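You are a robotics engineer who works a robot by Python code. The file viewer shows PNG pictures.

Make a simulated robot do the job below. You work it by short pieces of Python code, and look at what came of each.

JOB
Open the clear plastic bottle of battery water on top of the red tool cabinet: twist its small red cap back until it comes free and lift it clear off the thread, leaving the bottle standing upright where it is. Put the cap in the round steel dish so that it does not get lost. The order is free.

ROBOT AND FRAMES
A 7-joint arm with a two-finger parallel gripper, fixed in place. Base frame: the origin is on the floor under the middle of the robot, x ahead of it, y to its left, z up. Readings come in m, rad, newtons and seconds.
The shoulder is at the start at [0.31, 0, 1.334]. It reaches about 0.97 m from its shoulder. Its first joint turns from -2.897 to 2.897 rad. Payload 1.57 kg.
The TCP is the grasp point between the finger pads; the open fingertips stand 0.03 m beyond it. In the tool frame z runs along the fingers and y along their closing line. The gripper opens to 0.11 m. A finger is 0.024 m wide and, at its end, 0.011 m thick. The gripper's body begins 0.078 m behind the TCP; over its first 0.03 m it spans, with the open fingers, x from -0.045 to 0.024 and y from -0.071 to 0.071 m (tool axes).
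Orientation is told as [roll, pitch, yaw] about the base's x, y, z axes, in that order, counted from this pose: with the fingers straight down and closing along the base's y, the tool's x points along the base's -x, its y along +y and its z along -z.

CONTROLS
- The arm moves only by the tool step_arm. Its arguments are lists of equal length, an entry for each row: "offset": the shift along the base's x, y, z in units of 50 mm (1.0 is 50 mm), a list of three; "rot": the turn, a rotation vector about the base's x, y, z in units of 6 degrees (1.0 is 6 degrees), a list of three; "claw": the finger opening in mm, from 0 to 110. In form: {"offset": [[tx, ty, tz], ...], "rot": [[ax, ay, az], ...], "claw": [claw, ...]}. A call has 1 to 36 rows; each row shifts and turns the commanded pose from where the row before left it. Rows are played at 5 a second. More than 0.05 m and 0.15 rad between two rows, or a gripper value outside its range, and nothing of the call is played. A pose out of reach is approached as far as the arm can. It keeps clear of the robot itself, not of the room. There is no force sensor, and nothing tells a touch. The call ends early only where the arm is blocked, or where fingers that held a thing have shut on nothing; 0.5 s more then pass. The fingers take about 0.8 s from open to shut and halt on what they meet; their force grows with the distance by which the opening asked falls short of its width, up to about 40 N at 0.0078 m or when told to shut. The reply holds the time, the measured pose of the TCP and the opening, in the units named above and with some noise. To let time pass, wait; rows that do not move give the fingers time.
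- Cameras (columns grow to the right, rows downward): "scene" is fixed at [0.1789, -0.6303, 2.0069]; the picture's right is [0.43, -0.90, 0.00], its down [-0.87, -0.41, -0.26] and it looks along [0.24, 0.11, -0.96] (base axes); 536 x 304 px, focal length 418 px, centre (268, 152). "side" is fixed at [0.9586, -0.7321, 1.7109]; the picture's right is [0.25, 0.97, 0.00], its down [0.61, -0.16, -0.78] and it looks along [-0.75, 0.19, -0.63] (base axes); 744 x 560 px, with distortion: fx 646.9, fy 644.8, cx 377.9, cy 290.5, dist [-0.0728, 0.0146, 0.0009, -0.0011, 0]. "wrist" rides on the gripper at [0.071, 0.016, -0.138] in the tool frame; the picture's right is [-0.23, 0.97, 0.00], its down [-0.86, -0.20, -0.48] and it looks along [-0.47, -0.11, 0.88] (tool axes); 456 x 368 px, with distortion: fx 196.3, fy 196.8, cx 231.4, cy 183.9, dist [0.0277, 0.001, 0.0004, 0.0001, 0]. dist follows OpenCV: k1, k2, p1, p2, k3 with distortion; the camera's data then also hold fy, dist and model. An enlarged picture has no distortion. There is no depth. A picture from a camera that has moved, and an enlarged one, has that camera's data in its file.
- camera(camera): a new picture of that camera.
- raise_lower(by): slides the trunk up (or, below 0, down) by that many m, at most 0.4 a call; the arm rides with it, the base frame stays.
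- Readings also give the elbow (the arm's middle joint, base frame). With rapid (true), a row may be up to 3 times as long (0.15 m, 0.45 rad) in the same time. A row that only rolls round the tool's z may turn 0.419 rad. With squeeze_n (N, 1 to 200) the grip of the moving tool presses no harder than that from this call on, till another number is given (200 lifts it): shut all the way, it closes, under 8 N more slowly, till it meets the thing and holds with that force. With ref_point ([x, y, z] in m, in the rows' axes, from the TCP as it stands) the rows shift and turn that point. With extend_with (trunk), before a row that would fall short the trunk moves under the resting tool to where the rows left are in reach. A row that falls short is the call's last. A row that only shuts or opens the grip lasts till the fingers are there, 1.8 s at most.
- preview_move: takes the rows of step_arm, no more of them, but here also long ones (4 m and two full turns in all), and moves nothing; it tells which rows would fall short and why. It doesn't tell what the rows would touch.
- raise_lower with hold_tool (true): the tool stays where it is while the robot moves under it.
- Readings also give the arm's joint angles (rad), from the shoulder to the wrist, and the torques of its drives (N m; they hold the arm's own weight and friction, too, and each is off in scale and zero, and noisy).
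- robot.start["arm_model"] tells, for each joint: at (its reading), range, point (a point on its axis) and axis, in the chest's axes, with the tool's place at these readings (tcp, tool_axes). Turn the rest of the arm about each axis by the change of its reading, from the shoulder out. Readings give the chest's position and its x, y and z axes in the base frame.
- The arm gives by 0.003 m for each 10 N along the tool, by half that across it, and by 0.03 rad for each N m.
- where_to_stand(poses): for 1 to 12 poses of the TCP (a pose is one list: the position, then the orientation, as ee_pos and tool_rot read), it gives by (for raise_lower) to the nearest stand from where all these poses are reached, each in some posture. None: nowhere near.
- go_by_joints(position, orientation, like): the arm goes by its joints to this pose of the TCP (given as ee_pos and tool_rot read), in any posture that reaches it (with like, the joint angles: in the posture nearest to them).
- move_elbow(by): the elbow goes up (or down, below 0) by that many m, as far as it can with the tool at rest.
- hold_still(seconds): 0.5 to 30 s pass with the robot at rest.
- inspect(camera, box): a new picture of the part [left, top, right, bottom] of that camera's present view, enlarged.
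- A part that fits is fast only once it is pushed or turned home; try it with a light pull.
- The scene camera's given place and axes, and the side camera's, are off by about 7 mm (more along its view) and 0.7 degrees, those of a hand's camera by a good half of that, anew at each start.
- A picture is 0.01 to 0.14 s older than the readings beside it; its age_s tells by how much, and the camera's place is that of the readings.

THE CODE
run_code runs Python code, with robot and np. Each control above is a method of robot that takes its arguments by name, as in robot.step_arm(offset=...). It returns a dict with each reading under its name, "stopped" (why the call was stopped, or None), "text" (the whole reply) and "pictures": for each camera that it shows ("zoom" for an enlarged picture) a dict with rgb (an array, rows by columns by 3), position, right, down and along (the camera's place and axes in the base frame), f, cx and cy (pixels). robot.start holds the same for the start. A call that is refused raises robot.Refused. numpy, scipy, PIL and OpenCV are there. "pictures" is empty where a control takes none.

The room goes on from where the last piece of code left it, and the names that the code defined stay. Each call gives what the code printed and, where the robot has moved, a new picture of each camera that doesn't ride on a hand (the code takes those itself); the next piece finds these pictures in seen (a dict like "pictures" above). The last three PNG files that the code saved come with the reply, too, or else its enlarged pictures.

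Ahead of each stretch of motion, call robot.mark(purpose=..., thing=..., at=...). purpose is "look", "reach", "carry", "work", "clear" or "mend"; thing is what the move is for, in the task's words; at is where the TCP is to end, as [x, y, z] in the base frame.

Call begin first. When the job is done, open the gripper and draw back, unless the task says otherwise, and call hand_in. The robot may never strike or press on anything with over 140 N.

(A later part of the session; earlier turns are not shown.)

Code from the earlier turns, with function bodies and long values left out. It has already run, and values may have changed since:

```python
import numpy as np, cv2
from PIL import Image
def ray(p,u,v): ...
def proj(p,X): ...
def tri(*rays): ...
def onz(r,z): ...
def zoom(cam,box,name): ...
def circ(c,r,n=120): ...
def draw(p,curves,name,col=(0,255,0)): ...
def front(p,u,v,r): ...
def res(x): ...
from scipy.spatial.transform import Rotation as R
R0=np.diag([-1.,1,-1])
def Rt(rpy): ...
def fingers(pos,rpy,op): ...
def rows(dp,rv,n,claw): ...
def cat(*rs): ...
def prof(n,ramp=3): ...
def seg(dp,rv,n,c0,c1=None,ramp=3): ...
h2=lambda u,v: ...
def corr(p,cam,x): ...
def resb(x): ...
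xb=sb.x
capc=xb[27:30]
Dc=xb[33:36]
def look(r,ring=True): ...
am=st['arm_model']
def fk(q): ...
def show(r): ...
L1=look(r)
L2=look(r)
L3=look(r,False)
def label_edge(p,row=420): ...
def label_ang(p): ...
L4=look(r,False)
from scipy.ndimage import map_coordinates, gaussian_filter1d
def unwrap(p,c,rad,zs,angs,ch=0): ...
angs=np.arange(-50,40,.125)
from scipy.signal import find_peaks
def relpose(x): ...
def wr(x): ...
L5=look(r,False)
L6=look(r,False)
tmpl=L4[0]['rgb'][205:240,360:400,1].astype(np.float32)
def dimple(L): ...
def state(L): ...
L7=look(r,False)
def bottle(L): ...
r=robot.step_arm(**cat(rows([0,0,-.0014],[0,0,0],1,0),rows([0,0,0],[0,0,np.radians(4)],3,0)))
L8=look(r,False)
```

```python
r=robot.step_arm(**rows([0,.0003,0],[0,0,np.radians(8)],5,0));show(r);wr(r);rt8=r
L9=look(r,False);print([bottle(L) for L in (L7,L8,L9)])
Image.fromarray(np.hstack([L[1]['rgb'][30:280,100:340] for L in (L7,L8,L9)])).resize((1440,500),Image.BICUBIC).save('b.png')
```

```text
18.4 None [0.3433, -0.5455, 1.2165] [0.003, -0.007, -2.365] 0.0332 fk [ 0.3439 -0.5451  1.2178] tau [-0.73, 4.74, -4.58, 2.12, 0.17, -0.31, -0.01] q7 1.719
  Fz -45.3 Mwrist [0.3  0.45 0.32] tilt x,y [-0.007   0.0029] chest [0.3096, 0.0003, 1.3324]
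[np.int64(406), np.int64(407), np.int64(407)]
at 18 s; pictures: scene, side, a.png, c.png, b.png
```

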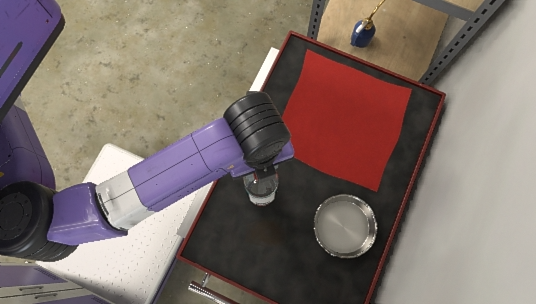

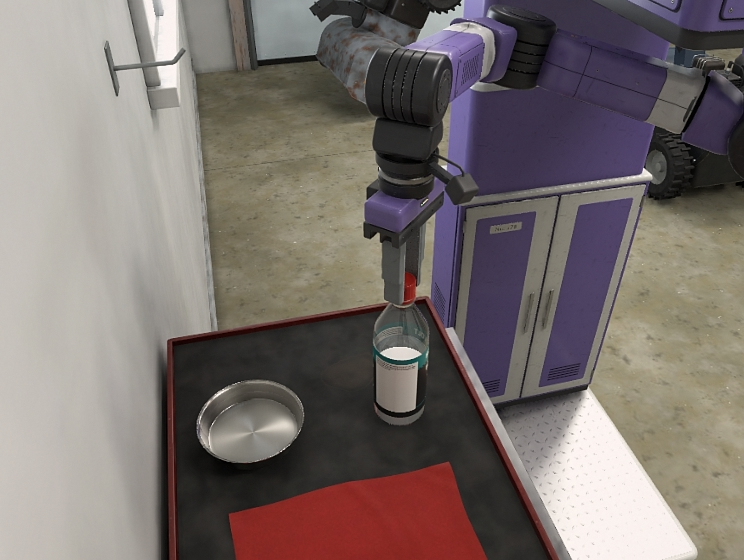

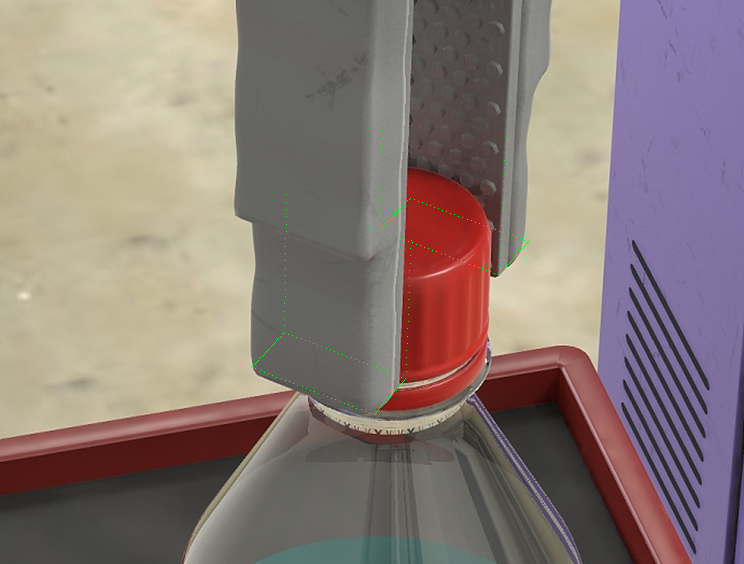

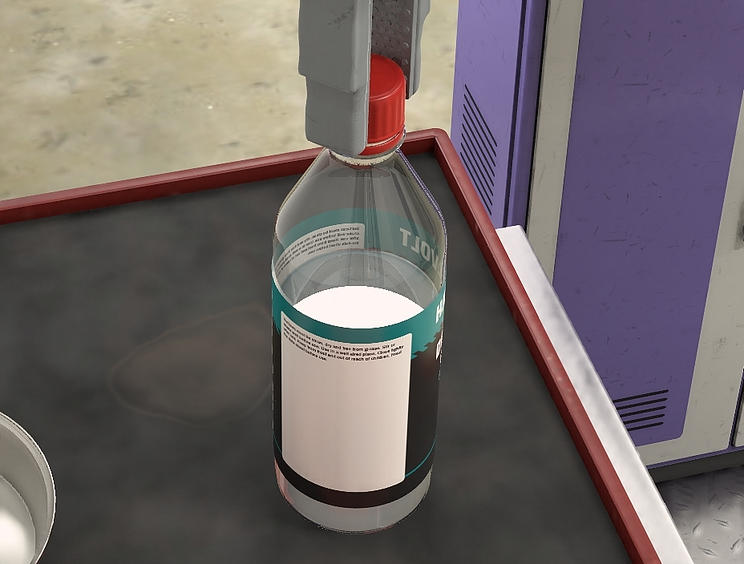

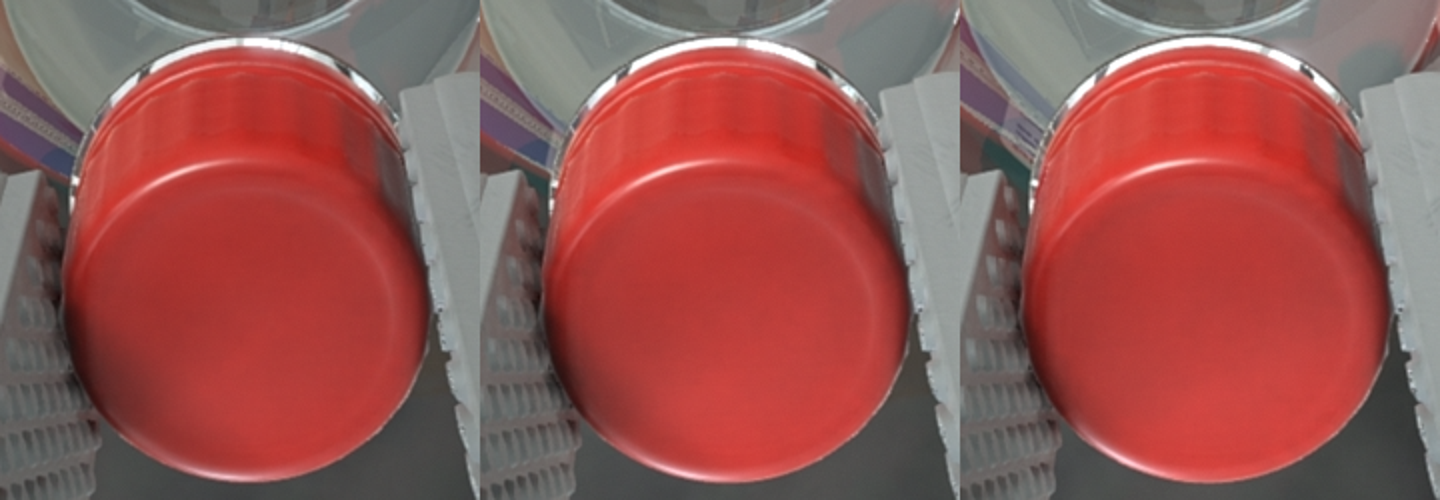

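```python
r=robot.step_arm(**rows([0.0001,-.0001,0.0005],[0,0,np.radians(24)],8,0));show(r);wr(r);rt9=r
L10=look(r,False);print([bottle(L) for L in (L8,L9,L10)])
```

```text
20.4 None [0.343, -0.546, 1.2166] [-0.003, -0.006, -1.944] 0.0332 fk [ 0.3439 -0.5458  1.218 ] tau [0.23, 5.53, -4.41, 1.16, 0.07, 0.31, 0.19] q7 1.297
  Fz -44.0 Mwrist [-0.14  0.    0.13] tilt x,y [-0.0045  0.005 ] chest [0.3096, 0.0004, 1.3323]
[np.int64(407), np.int64(407), np.int64(407)]
at 20 s; pictures: scene, side, a.png, b.png, c.png
```

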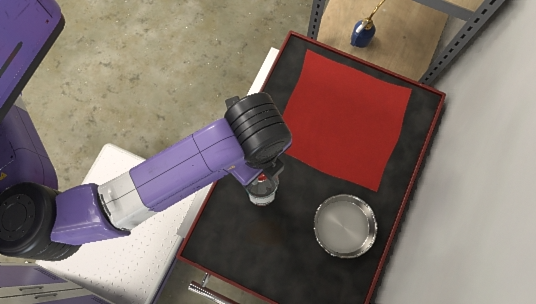

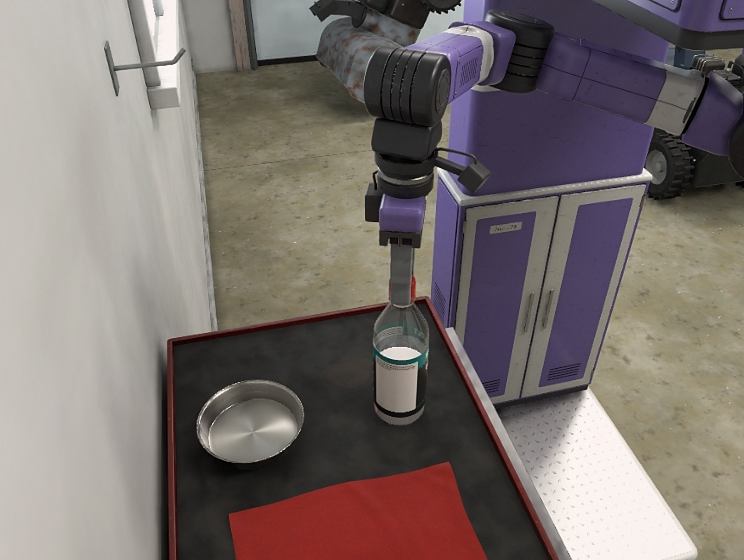

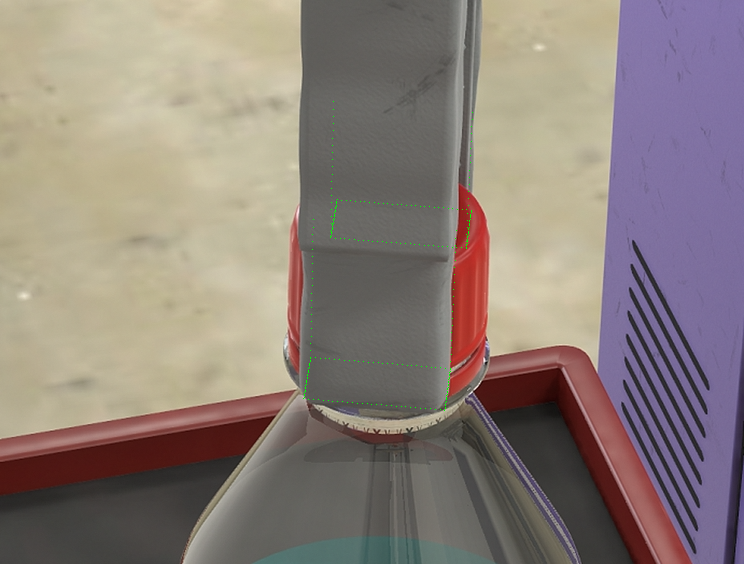

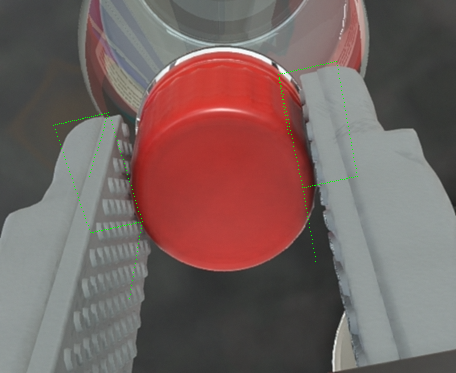

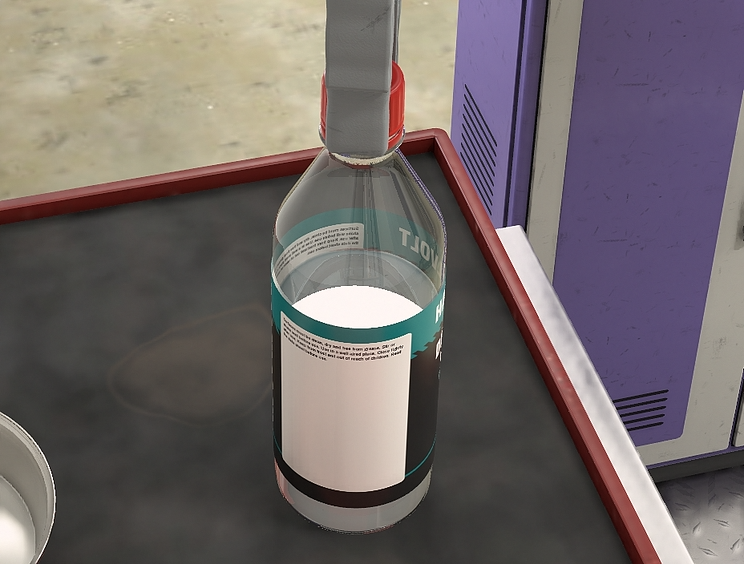

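```python
def path_rows(Ps,Rs,claws):
    o=[((Ps[i+1]-Ps[i])/.05).tolist() for i in range(len(Ps)-1)]
    t=[(np.degrees((Rs[i+1]*Rs[i].inv()).as_rotvec())/6).tolist() for i in range(len(Ps)-1)]
    return dict(offset=o,rot=t,claw=[float(c) for c in claws])
n=15;s=np.r_[0,np.cumsum(prof(n,2))]
Rs=[R.from_rotvec([0,0,np.radians(105)*a])*R.from_rotvec(np.array([.0003,.0103,0])*(1-a)) for a in s]
Ps=[np.array([.0005,.0004,.011])*a for a in s]
r=robot.step_arm(**path_rows(Ps,Rs,[0]*n));show(r);wr(r);rt10=r;print(r['text'])
L11=look(r,False);print([bottle(L) for L in (L10,L11)])
```

```text
23.6 None [0.3442, -0.5457, 1.2173] [-0.006, -0.008, -0.116] 0.0332 fk [ 0.3443 -0.5445  1.2183] tau [0.02, 14.18, 3.85, 0.9, 0.18, -0.45, 0.27] q7 -0.529
  Fz -22.0 Mwrist [0.42 0.54 0.05] tilt x,y [-0.0069 -0.0073] chest [0.3101, 0.0, 1.3323]
t: 23.6
ee_pos: [0.3442, -0.5457, 1.2173]
tool_rot: [-0.006, -0.008, -0.116]
opening: 0.0332
joint angles: [2.26, 1.717, -1.388, 1.59, 1.721, -1.738, -0.529]
joint torques: [0.02, 14.18, 3.85, 0.9, 0.18, -0.45, 0.27]
elbow: [0.1007, -0.3122, 1.3959]
joints allow a turn about the tool's z of: [2.618, -2.443]
trunk travel left (down, up): [-0.509, 0.101]
chest position: [0.3101, 0.0, 1.3323]
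chest axes: [[1.0, 0.0, 0.0001], [0.0, 1.0, 0.0004], [-0.0001, -0.0004, 1.0]]
[np.int64(407), np.int64(407)]
at 24 s; pictures: scene, side, a.png, b.png, c.png
```

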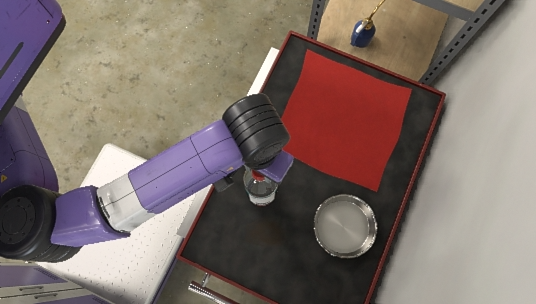

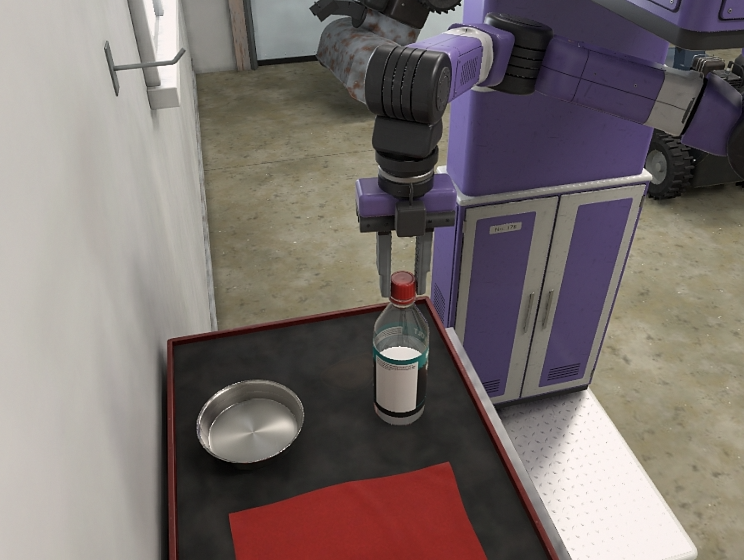

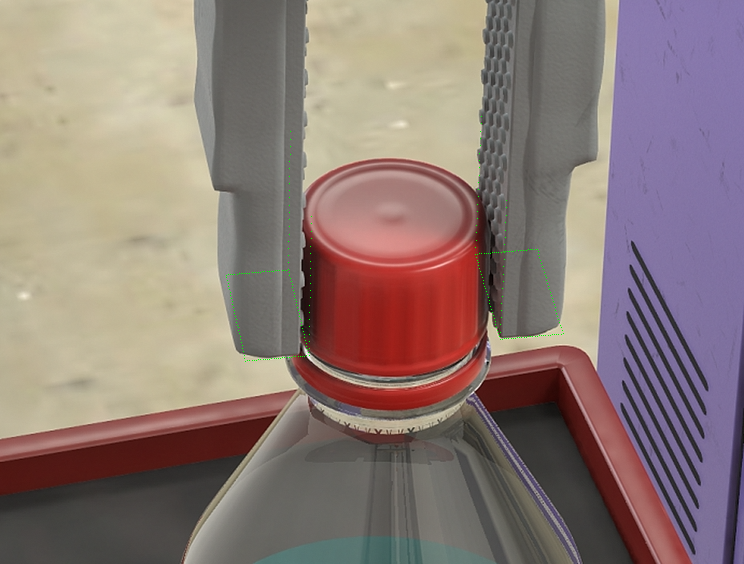

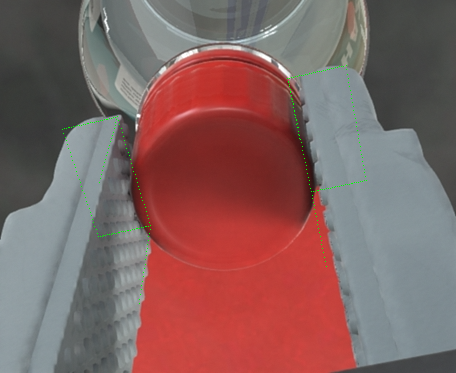

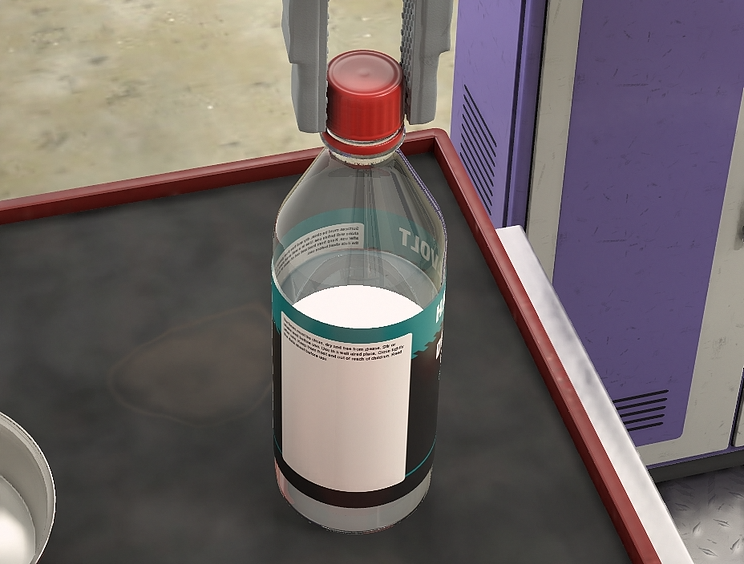

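```python
mv=seg([.0002,-.0002,.0055],[0,0,2.37],18,0,ramp=2)
pv=robot.preview_move(**mv);print(pv['text'])
r=robot.step_arm(**mv);show(r);wr(r);rt11=r;print(r['text'])
L12=look(r,False);print([bottle(L) for L in (L11,L12)])
```

```text
every row is in reach
27.6 None [0.3433, -0.5457, 1.2188] [-0.001, 0.0, 2.257] 0.0332 fk [ 0.3436 -0.5455  1.219 ] tau [0.94, 17.82, 6.74, -0.4, -0.47, 0.06, 0.2] q7 -2.902
  Fz -13.5 Mwrist [-0.43  0.54  0.12] tilt x,y [ 0.0006 -0.0008] chest [0.3101, -0.0005, 1.3322]
t: 27.6
ee_pos: [0.3433, -0.5457, 1.2188]
tool_rot: [-0.001, 0.0, 2.257]
opening: 0.0332
joint angles: [2.246, 1.686, -1.353, 1.576, 1.693, -1.787, -2.902]
joint torques: [0.94, 17.82, 6.74, -0.4, -0.47, 0.06, 0.2]
elbow: [0.1015, -0.3179, 1.3857]
joints allow a turn about the tool's z of: [3.491, 0.0]
trunk travel left (down, up): [-0.509, 0.101]
chest position: [0.3101, -0.0005, 1.3322]
chest axes: [[1.0, 0.0, 0.0], [0.0, 1.0, 0.0005], [0.0, -0.0005, 1.0]]
[np.int64(407), np.int64(408)]
at 28 s; pictures: scene, side, a.png, b.png, c.png
```

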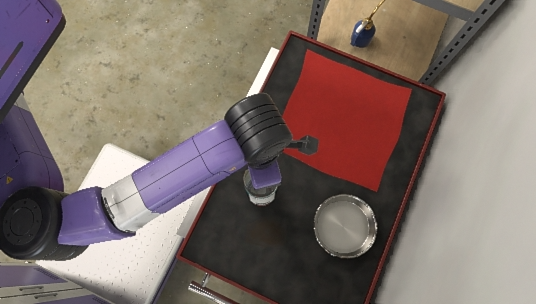

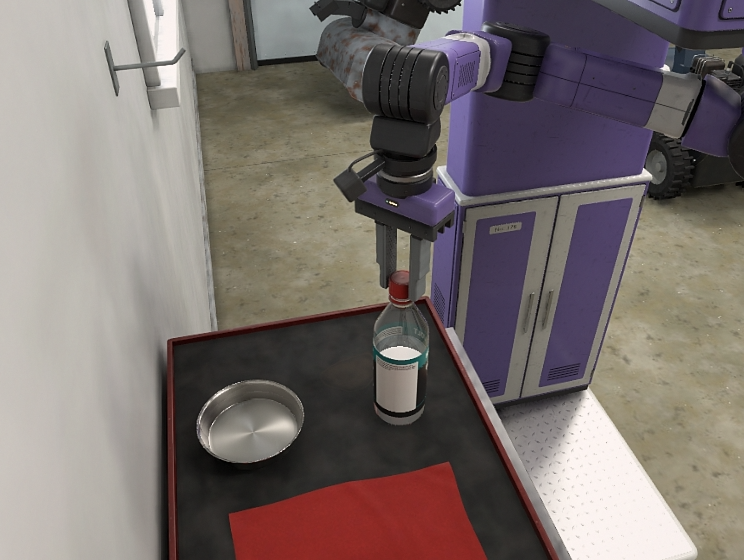

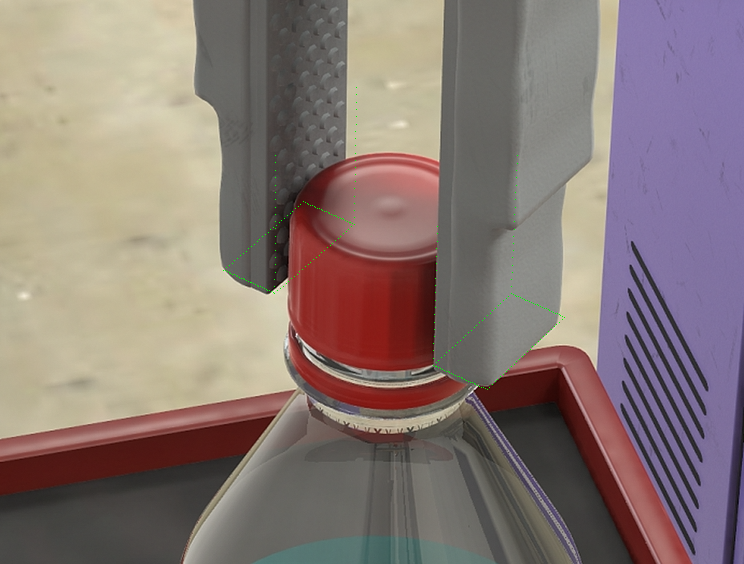

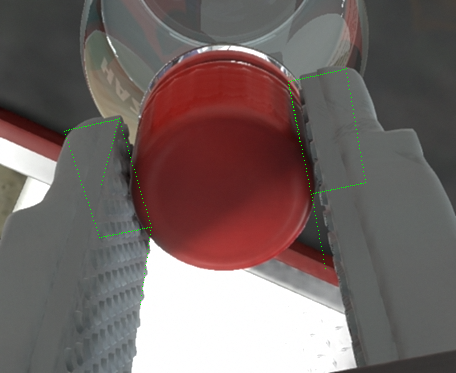

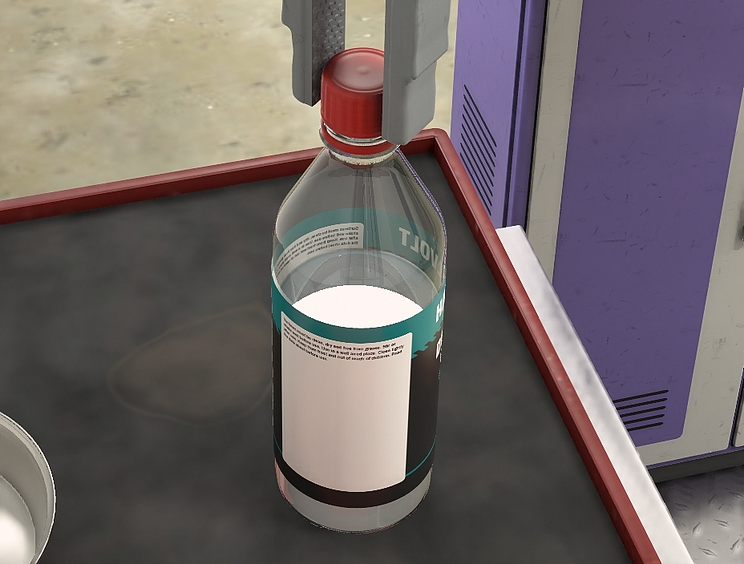

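```python
r=robot.step_arm(**seg([0,0,.0078],[0,0,0],4,0,ramp=1));show(r);wr(r);rt12=r
L13=look(r,False);print([bottle(L) for L in (L12,L13)])
Image.fromarray(np.hstack([L[0]['rgb'][120:480,240:540] for L in (L12,L13)])).resize((1200,720),Image.BICUBIC).save('a.png')
```

```text
28.8 None [0.3435, -0.5468, 1.2204] [0.001, -0.003, 2.259] 0.0332 fk [ 0.3432 -0.5456  1.2212] tau [-0.07, 24.23, 12.25, -0.79, 0.17, 0.21, 0.26] q7 -2.901
  Fz 1.9 Mwrist [0.01 0.02 0.06] tilt x,y [0.0017 0.0027] chest [0.3093, -0.0012, 1.3331]
[np.int64(408), np.int64(408)]
at 29 s; pictures: scene, side, b.png, c.png, a.png
```

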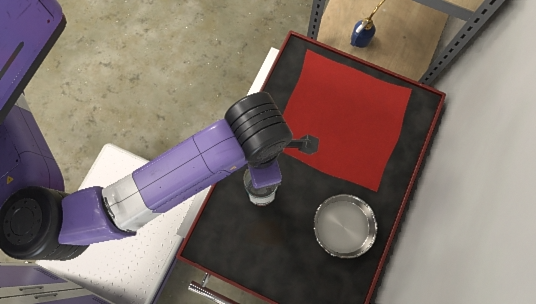

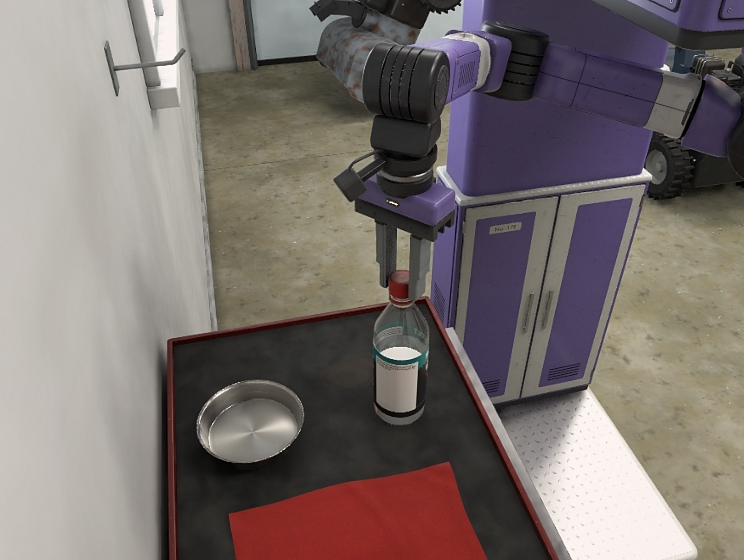

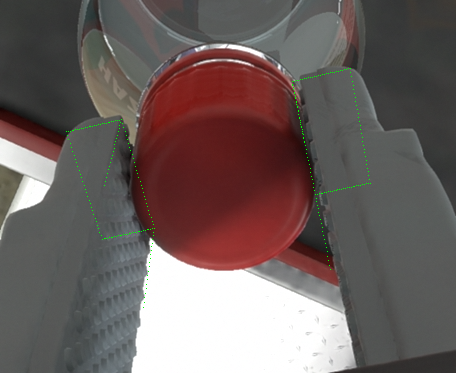

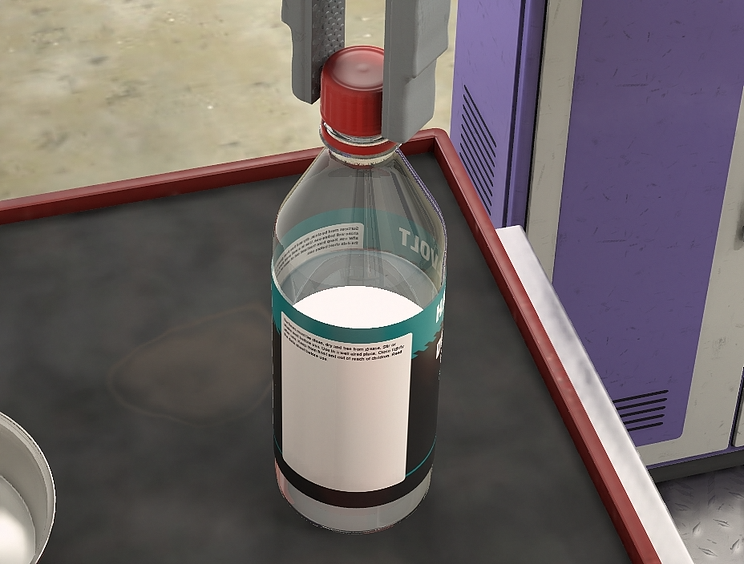

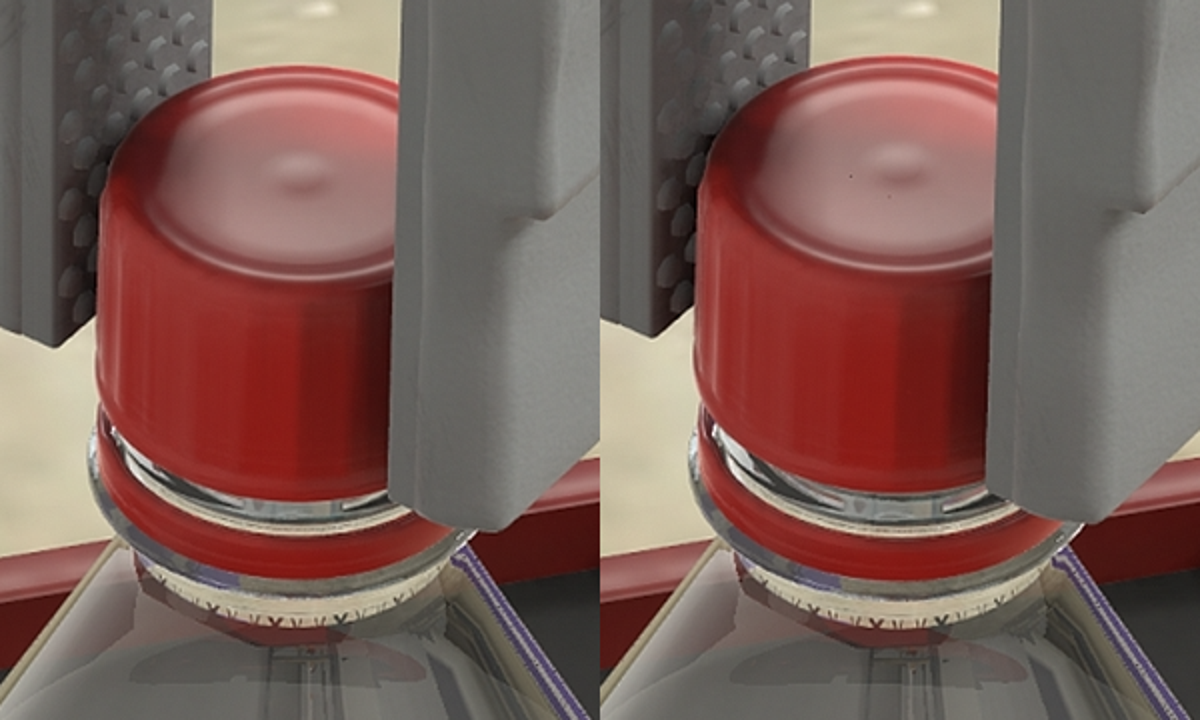

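```python
r=robot.step_arm(**rows([0,0,.004],[0,0,0],2,0));show(r);wr(r);rt13=r
L14=look(r,False);print([bottle(L) for L in (L13,L14)])
Image.fromarray(np.hstack([L[0]['rgb'][120:480,240:540] for L in (L13,L14)])).resize((1200,720),Image.BICUBIC).save('a.png')
```

```text
29.7 None [0.3437, -0.5468, 1.2235] [0.001, -0.003, 2.261] 0.0332 fk [ 0.3422 -0.5458  1.2253] tau [0.49, 23.82, 12.21, -0.29, 0.15, 0.06, 0.34] q7 -2.904
  Fz 1.4 Mwrist [ 0.1   0.14 -0.02] tilt x,y [0.0017 0.0027] chest [0.3094, -0.0012, 1.3332]
[np.int64(408), np.int64(408)]
at 30 s; pictures: scene, side, b.png, c.png, a.png
```

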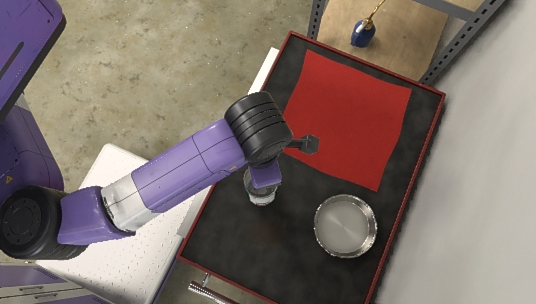

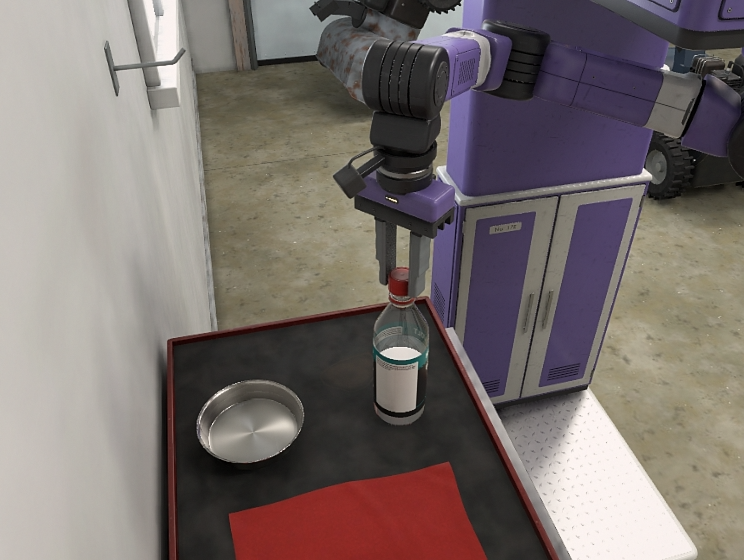

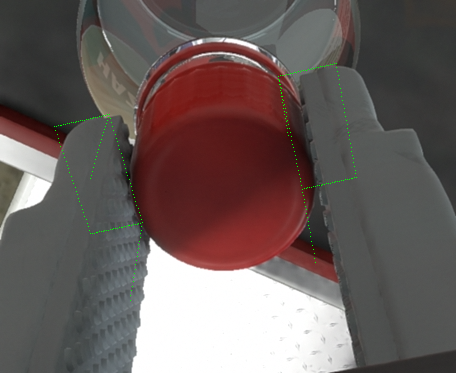

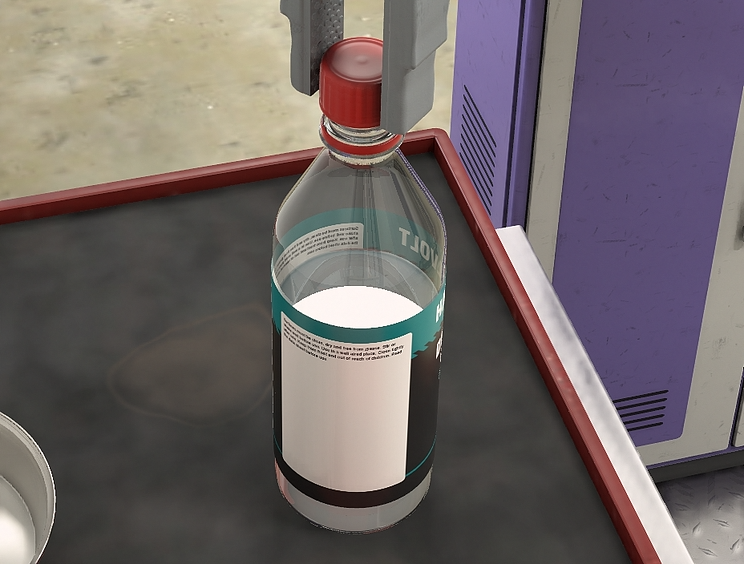

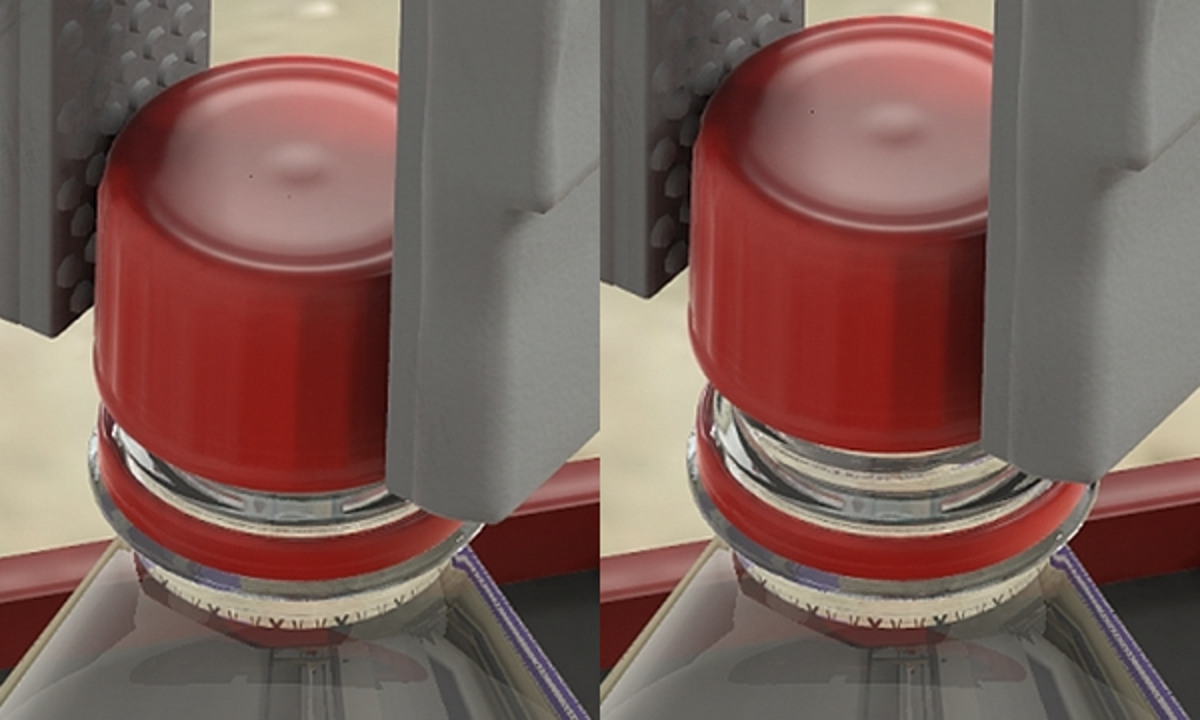

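```python
def fkall(q,chest):
    pts=np.array(am['point']);axs=np.array(am['axis']);tcp=np.array(am['tcp']);T=np.array(am['tool_axes'])
    for i in range(7):
        Q=R.from_rotvec(axs[i]/np.linalg.norm(axs[i])*(q[i]-am['at'][i])).as_matrix();o=pts[i].copy()
        pts[i+1:]=(pts[i+1:]-o)@Q.T+o;axs[i+1:]=axs[i+1:]@Q.T;tcp=Q@(tcp-o)+o;T=T@Q.T
    J=np.vstack([np.cross(axs,tcp-pts).T,axs.T]);return pts+chest,axs,tcp+chest,T.T,J
def ik(q,chest,P,M,it=30):
    q=np.array(q,float)
    for _ in range(it):
        pts,axs,t,T,J=fkall(q,chest);e=np.r_[P-t,R.from_matrix(M@T.T).as_rotvec()]
        if np.linalg.norm(e)<1e-5:break
        q+=J.T@np.linalg.solve(J@J.T+1e-5*np.eye(6),e)
    return q,np.linalg.norm(e)
B=np.array([.344,-.547])
bp=np.vstack([circ([*B,z],rr,24) for z,rr in ((1.204,.015),(1.178,.018),(1.15,.027),(1.125,.039),(1.08,.039),(1.03,.039))])
def segd(a,b,P):
    t=np.clip((P-a)@(b-a)/((b-a)@(b-a)),0,1);return np.linalg.norm(P-a-t[:,None]*(b-a),axis=1).min()
q0=np.array(rt13['joint angles']);ch=np.array(rt13['chest position'])
pts,axs,t,T,J=fkall(q0,ch);print(pts)
def ring(c,ax,rr):
    u=np.cross(ax,[0.01,0.02,1]);u/=np.linalg.norm(u);v=np.cross(ax,u);a=np.linspace(0,6.283,150);return c+rr*(np.outer(np.cos(a),u)+np.outer(np.sin(a),v))
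cs=[ring(pts[5]-axs[4]*d,axs[4],.05) for d in (0,.06,.12,.18,.24)]+[np.linspace(pts[4],pts[5],60)]
Sa=zoom('side',[320,0,620,225],'a');draw(corr(Sa,'side',xb),cs,'a');Sb=zoom('scene',[60,70,340,250],'b');draw(corr(Sb,'scene',xb),cs,'b')
P1=np.array(rt13['ee_pos']);R1=R.from_euler('xyz',rt13['tool_rot'])
for h in (0.05,.095):
  for tx,ty in ((-10,0),(-12,-6),(-15,0),(-15,-8),(-20,0),(-20,-10)):
    R2=R.from_rotvec(np.radians([tx,ty,0]))*R.from_euler('z',1.57);M2=R2.as_matrix()@R0
    capb=np.array([.340,-.745,.9705+.0167*np.sin(np.radians(np.hypot(tx,ty)))]);P2=capb-M2[:,2]*.0345
    q=q0.copy();c2=ch+[0,0,h]
    for a in np.linspace(0,1,30):
        Rm=R.from_rotvec((R2*R1.inv()).as_rotvec()*a)*R1
        q,e=ik(q,c2,(P1+[0,0,h])*(1-a)+P2*a,Rm.as_matrix()@R0)
    pts,axs,t,T,J=fkall(q,c2)
    print(h,tx,ty,'e %.4f'%e,q.round(2),'fore %.3f'%segd(pts[5]-axs[4]*.33,pts[5],bp),'hand %.3f'%segd(pts[5],t,bp),'elbow',pts[3].round(3))
```

```text
[[ 0.3091 -0.0001  1.434 ]
 [ 0.3091 -0.0002  1.334 ]
 [ 0.2382 -0.0891  1.348 ]
 [ 0.1026 -0.3186  1.3891]
 [ 0.1636 -0.4115  1.4178]
 [ 0.3432 -0.546   1.4688]
 [ 0.3429 -0.546   1.3988]]
0.05 -10 0 e 0.0000 [ 1.81  1.35 -1.53  0.6   1.35 -1.26 -2.76] fore 0.076 hand 0.130 elbow [ 0.257 -0.372  1.304]
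0.05 -12 -6 e 0.0000 [ 1.91  1.33 -1.48  0.72  1.37 -1.21 -2.77] fore 0.087 hand 0.126 elbow [ 0.222 -0.363  1.295]
0.05 -15 0 e 0.0000 [ 1.93  1.34 -1.55  0.84  1.25 -1.2  -2.61] fore 0.072 hand 0.115 elbow [ 0.214 -0.361  1.296]
0.05 -15 -8 e 0.0000 [ 1.99  1.3  -1.48  0.84  1.33 -1.17 -2.71] fore 0.089 hand 0.118 elbow [ 0.195 -0.353  1.287]
0.05 -20 0 e 0.0000 [ 2.01  1.32 -1.56  1.01  1.14 -1.16 -2.5 ] fore 0.063 hand 0.094 elbow [ 0.186 -0.351  1.288]
0.05 -20 -10 e 0.0000 [ 2.08  1.27 -1.48  1.01  1.25 -1.09 -2.64] fore 0.087 hand 0.103 elbow [ 0.164 -0.338  1.274]
0.095 -10 0 e 0.0000 [ 1.72  1.3  -1.51  0.4   1.36 -1.18 -2.86] fore 0.078 hand 0.130 elbow [ 0.291 -0.37   1.329]
0.095 -12 -6 e 0.0000 [ 1.85  1.27 -1.48  0.58  1.37 -1.14 -2.84] fore 0.087 hand 0.126 elbow [ 0.245 -0.362  1.32 ]
0.095 -15 0 e 0.0000 [ 1.89  1.28 -1.55  0.74  1.23 -1.13 -2.66] fore 0.074 hand 0.115 elbow [ 0.232 -0.359  1.319]
0.095 -15 -8 e 0.0000 [ 1.94  1.25 -1.48  0.74  1.32 -1.1  -2.77] fore 0.089 hand 0.118 elbow [ 0.213 -0.352  1.311]
0.095 -20 0 e 0.0000 [ 1.98  1.26 -1.58  0.93  1.12 -1.09 -2.53] fore 0.064 hand 0.094 elbow [ 0.2   -0.348  1.311]
0.095 -20 -10 e 0.0000 [ 2.05  1.21 -1.49  0.92  1.24 -1.03 -2.69] fore 0.086 hand 0.103 elbow [ 0.179 -0.336  1.298]
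at 30 s; pictures: a.png, b.png
```

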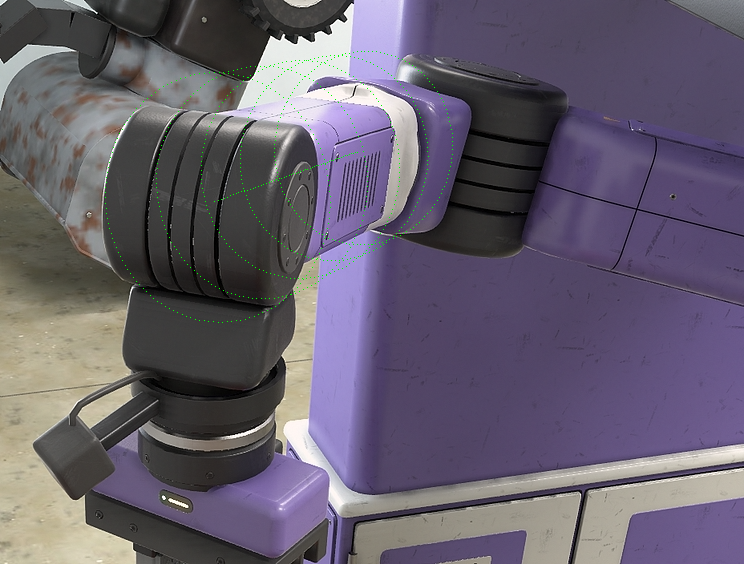

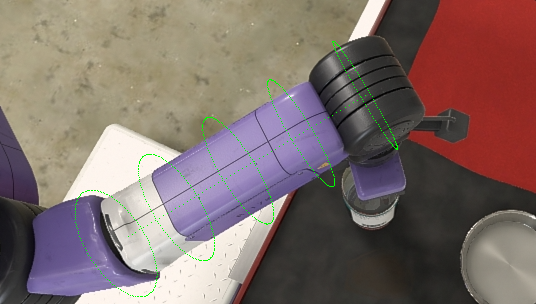

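```python
def plan(tx,ty,yaw,cxy,above=.04,n=18):
    R2=R.from_rotvec(np.radians([tx,ty,0]))*R.from_euler('z',yaw);M2=R2.as_matrix()@R0
    capb=np.array([*cxy,.9705+.0167*np.sin(np.radians(np.hypot(tx,ty)))]);P2=capb-M2[:,2]*.0345
    A=P1+[0,0,.026];E=P2+[0,0,above]
    u=np.linspace(0,1,300)[:,None];C1=A+[0,0,.07];C2=np.array([E[0],E[1],1.36])
    cur=np.vstack([np.linspace(P1,A,30)[:-1],(1-u)**3*A+3*u*(1-u)**2*C1+3*u*u*(1-u)*C2+u**3*E])
    sl=np.r_[0,np.cumsum(np.linalg.norm(np.diff(cur,axis=0),axis=1))]
    v=np.r_[.006,.010,.012,.014,.02,.027];tail=np.r_[.026,.018,.01];m=n-len(v)-len(tail)
    v=np.r_[v,[(sl[-1]-v.sum()-tail.sum())/m]*m,tail];ss=np.r_[0,np.cumsum(v)]
    Ps=[np.array([np.interp(a,sl,cur[:,k]) for k in range(3)]) for a in ss]
    f=np.clip((ss-.04)/(sl[-1]*.85-.04),0,1);f=f*f*(3-2*f)
    Rs=[R.from_rotvec((R2*R1.inv()).as_rotvec()*a)*R1 for a in f]
    return Ps,Rs,P2,R2
for args in ((-11,-8,1.6,(.335,-.748)),(-12,-10,1.6,(.332,-.75)),(-9,-7,1.6,(.333,-.748))):
    Ps,Rs,P2,R2=plan(*args);q=q0.copy();out=[]
    for P,Rm in list(zip(Ps,Rs))+[(P2,R2)]:
        q,e=ik(q,ch,P,Rm.as_matrix()@R0);pts,axs,t,T,J=fkall(q,ch)
        out.append([*P,q[3],q[5],q[6],segd(pts[5]-axs[4]*.33,pts[5],bp),segd(pts[5],t+T[:,2]*.035,bp)])
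    print(args,pts[3]);print(np.array(out).round(3)[[0,3,4,5,6,7,8,10,12,14,16,18,19]])
    mv=path_rows(Ps,Rs,[0]*(len(Ps)-1));print(robot.preview_move(**cat(mv,rows([0,0,-.045],[0,0,0],2,0)))['text'])
```

```text
(-11, -8, 1.6, (0.335, -0.748)) [ 0.213  -0.3663  1.2729]
[[ 0.344 -0.547  1.224  1.57  -1.795 -2.904  0.253  0.015]
 [ 0.344 -0.547  1.251  1.538 -1.828 -2.914  0.277  0.019]
 [ 0.343 -0.55   1.265  1.506 -1.845 -2.928  0.288  0.029]
 [ 0.343 -0.562  1.281  1.432 -1.862 -2.96   0.3    0.042]
 [ 0.341 -0.585  1.295  1.309 -1.869 -3.003  0.308  0.06 ]
 [ 0.339 -0.616  1.299  1.156 -1.855 -3.04   0.306  0.081]
 [ 0.337 -0.646  1.291  1.015 -1.819 -3.053  0.296  0.1  ]
 [ 0.334 -0.694  1.251  0.842 -1.702 -2.99   0.262  0.136]
 [ 0.332 -0.722  1.195  0.814 -1.566 -2.855  0.22   0.145]
 [ 0.331 -0.736  1.133  0.819 -1.449 -2.765  0.175  0.149]
 [ 0.33  -0.741  1.076  0.782 -1.37  -2.784  0.135  0.144]
 [ 0.33  -0.741  1.048  0.762 -1.332 -2.797  0.117  0.14 ]
 [ 0.33  -0.741  1.008  0.719 -1.278 -2.823  0.094  0.134]]
would fall short: row 7 (row 7: joint 6, 7 at its end (1 is at the shoulder); short by 0.012 m and 0.017 rad; another posture of the arm reaches the last pose; with extend_with the robot looks for a place from which the rows are in reach)
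(-12, -10, 1.6, (0.332, -0.75)) [ 0.203  -0.363   1.2693]
[[ 0.344 -0.547  1.224  1.57  -1.795 -2.904  0.253  0.015]
 [ 0.344 -0.547  1.251  1.538 -1.828 -2.914  0.277  0.019]
 [ 0.343 -0.55   1.265  1.506 -1.845 -2.929  0.288  0.029]
 [ 0.342 -0.562  1.281  1.432 -1.862 -2.961  0.3    0.042]
 [ 0.34  -0.585  1.294  1.31  -1.868 -3.005  0.308  0.06 ]
 [ 0.337 -0.616  1.299  1.157 -1.853 -3.043  0.307  0.081]
 [ 0.335 -0.646  1.291  1.018 -1.815 -3.057  0.297  0.101]
 [ 0.33  -0.694  1.251  0.85  -1.692 -2.995  0.263  0.137]
 [ 0.328 -0.723  1.195  0.831 -1.55  -2.861  0.222  0.147]
 [ 0.327 -0.737  1.134  0.841 -1.428 -2.773  0.178  0.151]
 [ 0.326 -0.742  1.076  0.803 -1.349 -2.795  0.139  0.146]
 [ 0.326 -0.743  1.048  0.783 -1.312 -2.809  0.122  0.141]
 [ 0.326 -0.743  1.008  0.741 -1.258 -2.837  0.102  0.134]]
would fall short: row 7 (row 7: joint 6, 7 at its end (1 is at the shoulder); short by 0.012 m and 0.017 rad; another posture of the arm reaches the last pose; with extend_with the robot looks for a place from which the rows are in reach)
(-9, -7, 1.6, (0.333, -0.748)) [ 0.234  -0.372   1.2775]
[[ 0.344 -0.547  1.224  1.57  -1.795 -2.904  0.253  0.015]
 [ 0.344 -0.547  1.251  1.538 -1.828 -2.914  0.277  0.019]
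 [ 0.343 -0.55   1.265  1.506 -1.845 -2.928  0.288  0.029]
 [ 0.343 -0.562  1.281  1.432 -1.862 -2.961  0.3    0.042]
 [ 0.341 -0.585  1.295  1.307 -1.871 -3.005  0.308  0.06 ]
 [ 0.338 -0.616  1.299  1.148 -1.86  -3.044  0.306  0.081]
 [ 0.336 -0.647  1.291  0.998 -1.828 -3.062  0.296  0.101]
 [ 0.332 -0.694  1.251  0.794 -1.721 -3.013  0.261  0.136]
 [ 0.33  -0.722  1.195  0.736 -1.595 -2.892  0.218  0.145]
 [ 0.329 -0.737  1.133  0.725 -1.482 -2.809  0.174  0.151]
 [ 0.329 -0.742  1.076  0.68  -1.403 -2.832  0.134  0.148]
 [ 0.329 -0.743  1.048  0.657 -1.365 -2.847  0.115  0.145]
 [ 0.329 -0.743  1.008  0.606 -1.31  -2.878  0.091  0.139]]
would fall short: row 7, 8 (row 7: joint 6, 7 at its end (1 is at the shoulder); short by 0.018 m and 0.035 rad; another posture of the arm reaches the last pose; with extend_with the robot looks for a place from which the rows are in reach)
at 30 s; pictures: scene, side
```

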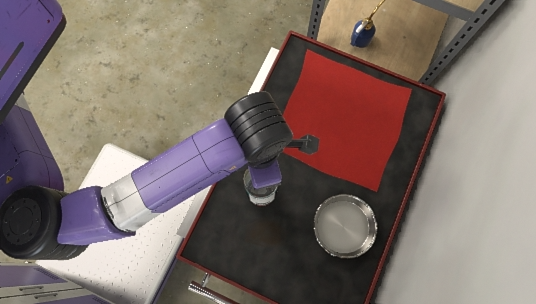

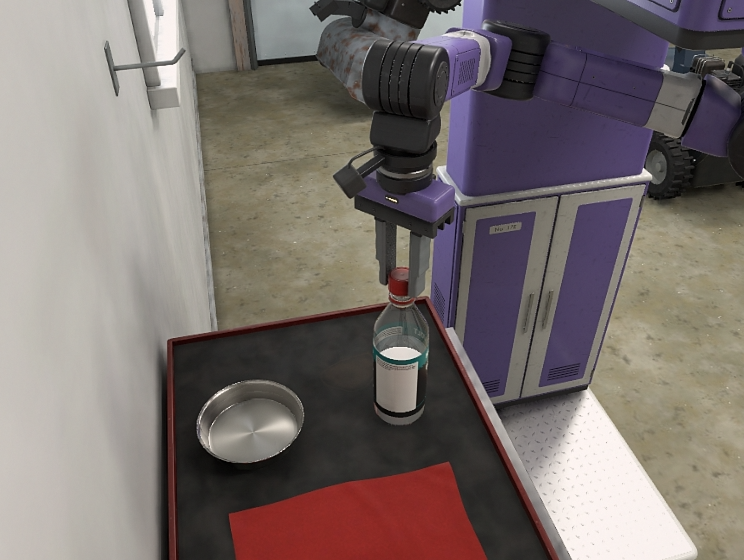

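```python
def plan(tx,ty,yaw,cxy,above=.03,n=18):
    R2=R.from_rotvec(np.radians([tx,ty,0]))*R.from_euler('z',yaw);M2=R2.as_matrix()@R0
    capb=np.array([*cxy,.9705+.0167*np.sin(np.radians(np.hypot(tx,ty)))]);P2=capb-M2[:,2]*.0345
    A=P1+[0,0,.026];E=P2+[0,0,above]
    u=np.linspace(0,1,300)[:,None];C1=A+[0,0,.045];C2=np.array([E[0],E[1],1.31])
    cur=np.vstack([np.linspace(P1,A,30)[:-1],(1-u)**3*A+3*u*(1-u)**2*C1+3*u*u*(1-u)*C2+u**3*E])
    sl=np.r_[0,np.cumsum(np.linalg.norm(np.diff(cur,axis=0),axis=1))]
    v=np.r_[.006,.009,.011,.014,.019,.025];tail=np.r_[.024,.017,.009];m=n-len(v)-len(tail)
    v=np.r_[v,[(sl[-1]-v.sum()-tail.sum())/m]*m,tail];ss=np.r_[0,np.cumsum(v)]
    Ps=[np.array([np.interp(a,sl,cur[:,k]) for k in range(3)]) for a in ss]
    f=np.clip((ss-.024)/(sl[-1]*.8-.024),0,1);f=1-(1-f)**2
    Rs=[R.from_rotvec((R2*R1.inv()).as_rotvec()*a)*R1 for a in f]
    return Ps,Rs,P2,R2
Ps,Rs,P2,R2=plan(-11,-8,1.6,(.335,-.749));q=q0.copy();out=[]
for P,Rm in list(zip(Ps,Rs))+[(P2,R2)]:
    q,e=ik(q,ch,P,Rm.as_matrix()@R0);pts,axs,t,T,J=fkall(q,ch)
    out.append([*P,q[3],q[5],q[6],segd(pts[5]-axs[4]*.33,pts[5],bp),segd(pts[5],t+T[:,2]*.035,bp)])
print(np.array(out).round(3))
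mv=path_rows(Ps,Rs,[0]*(len(Ps)-1));pv=robot.preview_move(**cat(mv,rows([0,0,-.035],[0,0,0],2,0)))['text'];print(pv)
if pv.startswith('every row'):
    robot.mark(purpose='carry',thing='red cap to the round steel dish',at=P2.tolist())
    r=robot.step_arm(**mv);print(r['text']);rc=r
    pts,axs,t,T,J=fkall(r['joint angles'],np.array(r['chest position']));print('fore',segd(pts[5]-axs[4]*.33,pts[5],bp))
    F=fingers(r['ee_pos'],r['tool_rot'],r['opening'])+[circ(Dc,.002),circ(Dc,.061)]
    Da=zoom('side',[180,340,340,475],'a');draw(corr(Da,'side',xb),F,'a')
    Db=zoom('wrist',[130,60,330,220],'b');draw(corr(Db,'wrist',xb),F,'b')
    Dd=zoom('side',[320,255,490,435],'c')
```

```text
[[ 0.344 -0.547  1.224  1.57  -1.795 -2.904  0.253  0.015]
 [ 0.344 -0.547  1.23   1.564 -1.802 -2.906  0.258  0.015]
 [ 0.344 -0.547  1.238  1.554 -1.813 -2.909  0.266  0.015]
 [ 0.344 -0.547  1.25   1.543 -1.823 -2.904  0.276  0.018]
 [ 0.343 -0.552  1.262  1.518 -1.82  -2.861  0.287  0.025]
 [ 0.342 -0.569  1.271  1.455 -1.808 -2.827  0.293  0.033]
 [ 0.341 -0.593  1.275  1.365 -1.782 -2.798  0.294  0.049]
 [ 0.339 -0.622  1.271  1.263 -1.745 -2.773  0.289  0.071]
 [ 0.337 -0.649  1.261  1.168 -1.702 -2.755  0.277  0.093]
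 [ 0.335 -0.672  1.244  1.084 -1.655 -2.741  0.262  0.115]
 [ 0.334 -0.692  1.223  1.014 -1.606 -2.732  0.244  0.129]
 [ 0.333 -0.708  1.199  0.956 -1.557 -2.726  0.225  0.134]
 [ 0.332 -0.721  1.173  0.909 -1.511 -2.726  0.204  0.141]
 [ 0.331 -0.73   1.145  0.868 -1.467 -2.735  0.184  0.145]
 [ 0.331 -0.736  1.117  0.829 -1.426 -2.754  0.163  0.147]
 [ 0.33  -0.74   1.088  0.793 -1.388 -2.776  0.143  0.145]
 [ 0.33  -0.742  1.064  0.768 -1.355 -2.792  0.127  0.143]
 [ 0.33  -0.742  1.047  0.751 -1.332 -2.803  0.116  0.141]
 [ 0.33  -0.742  1.038  0.743 -1.32  -2.808  0.111  0.14 ]
 [ 0.33  -0.742  1.008  0.708 -1.279 -2.829  0.094  0.135]]
every row is in reach
t: 33.9
ee_pos: [0.3282, -0.7426, 1.0382]
tool_rot: [-0.137, 0.198, 1.592]
opening: 0.0332
joint angles: [1.951, 1.431, -1.442, 0.764, 1.443, -1.326, -2.808]
joint torques: [0.3, 30.42, 8.84, 2.13, 0.34, 0.49, 0.28]
elbow: [0.2042, -0.366, 1.2861]
joints allow a turn about the tool's z of: [5.76, -0.175]
trunk travel left (down, up): [-0.509, 0.101]
chest position: [0.3106, -0.0024, 1.3338]
chest axes: [[1.0, 0.0, -0.0002], [0.0, 1.0, 0.0012], [0.0002, -0.0012, 1.0]]
fore 0.11237442295608778
at 34 s; pictures: scene, side, a.png, b.png, c.png
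```

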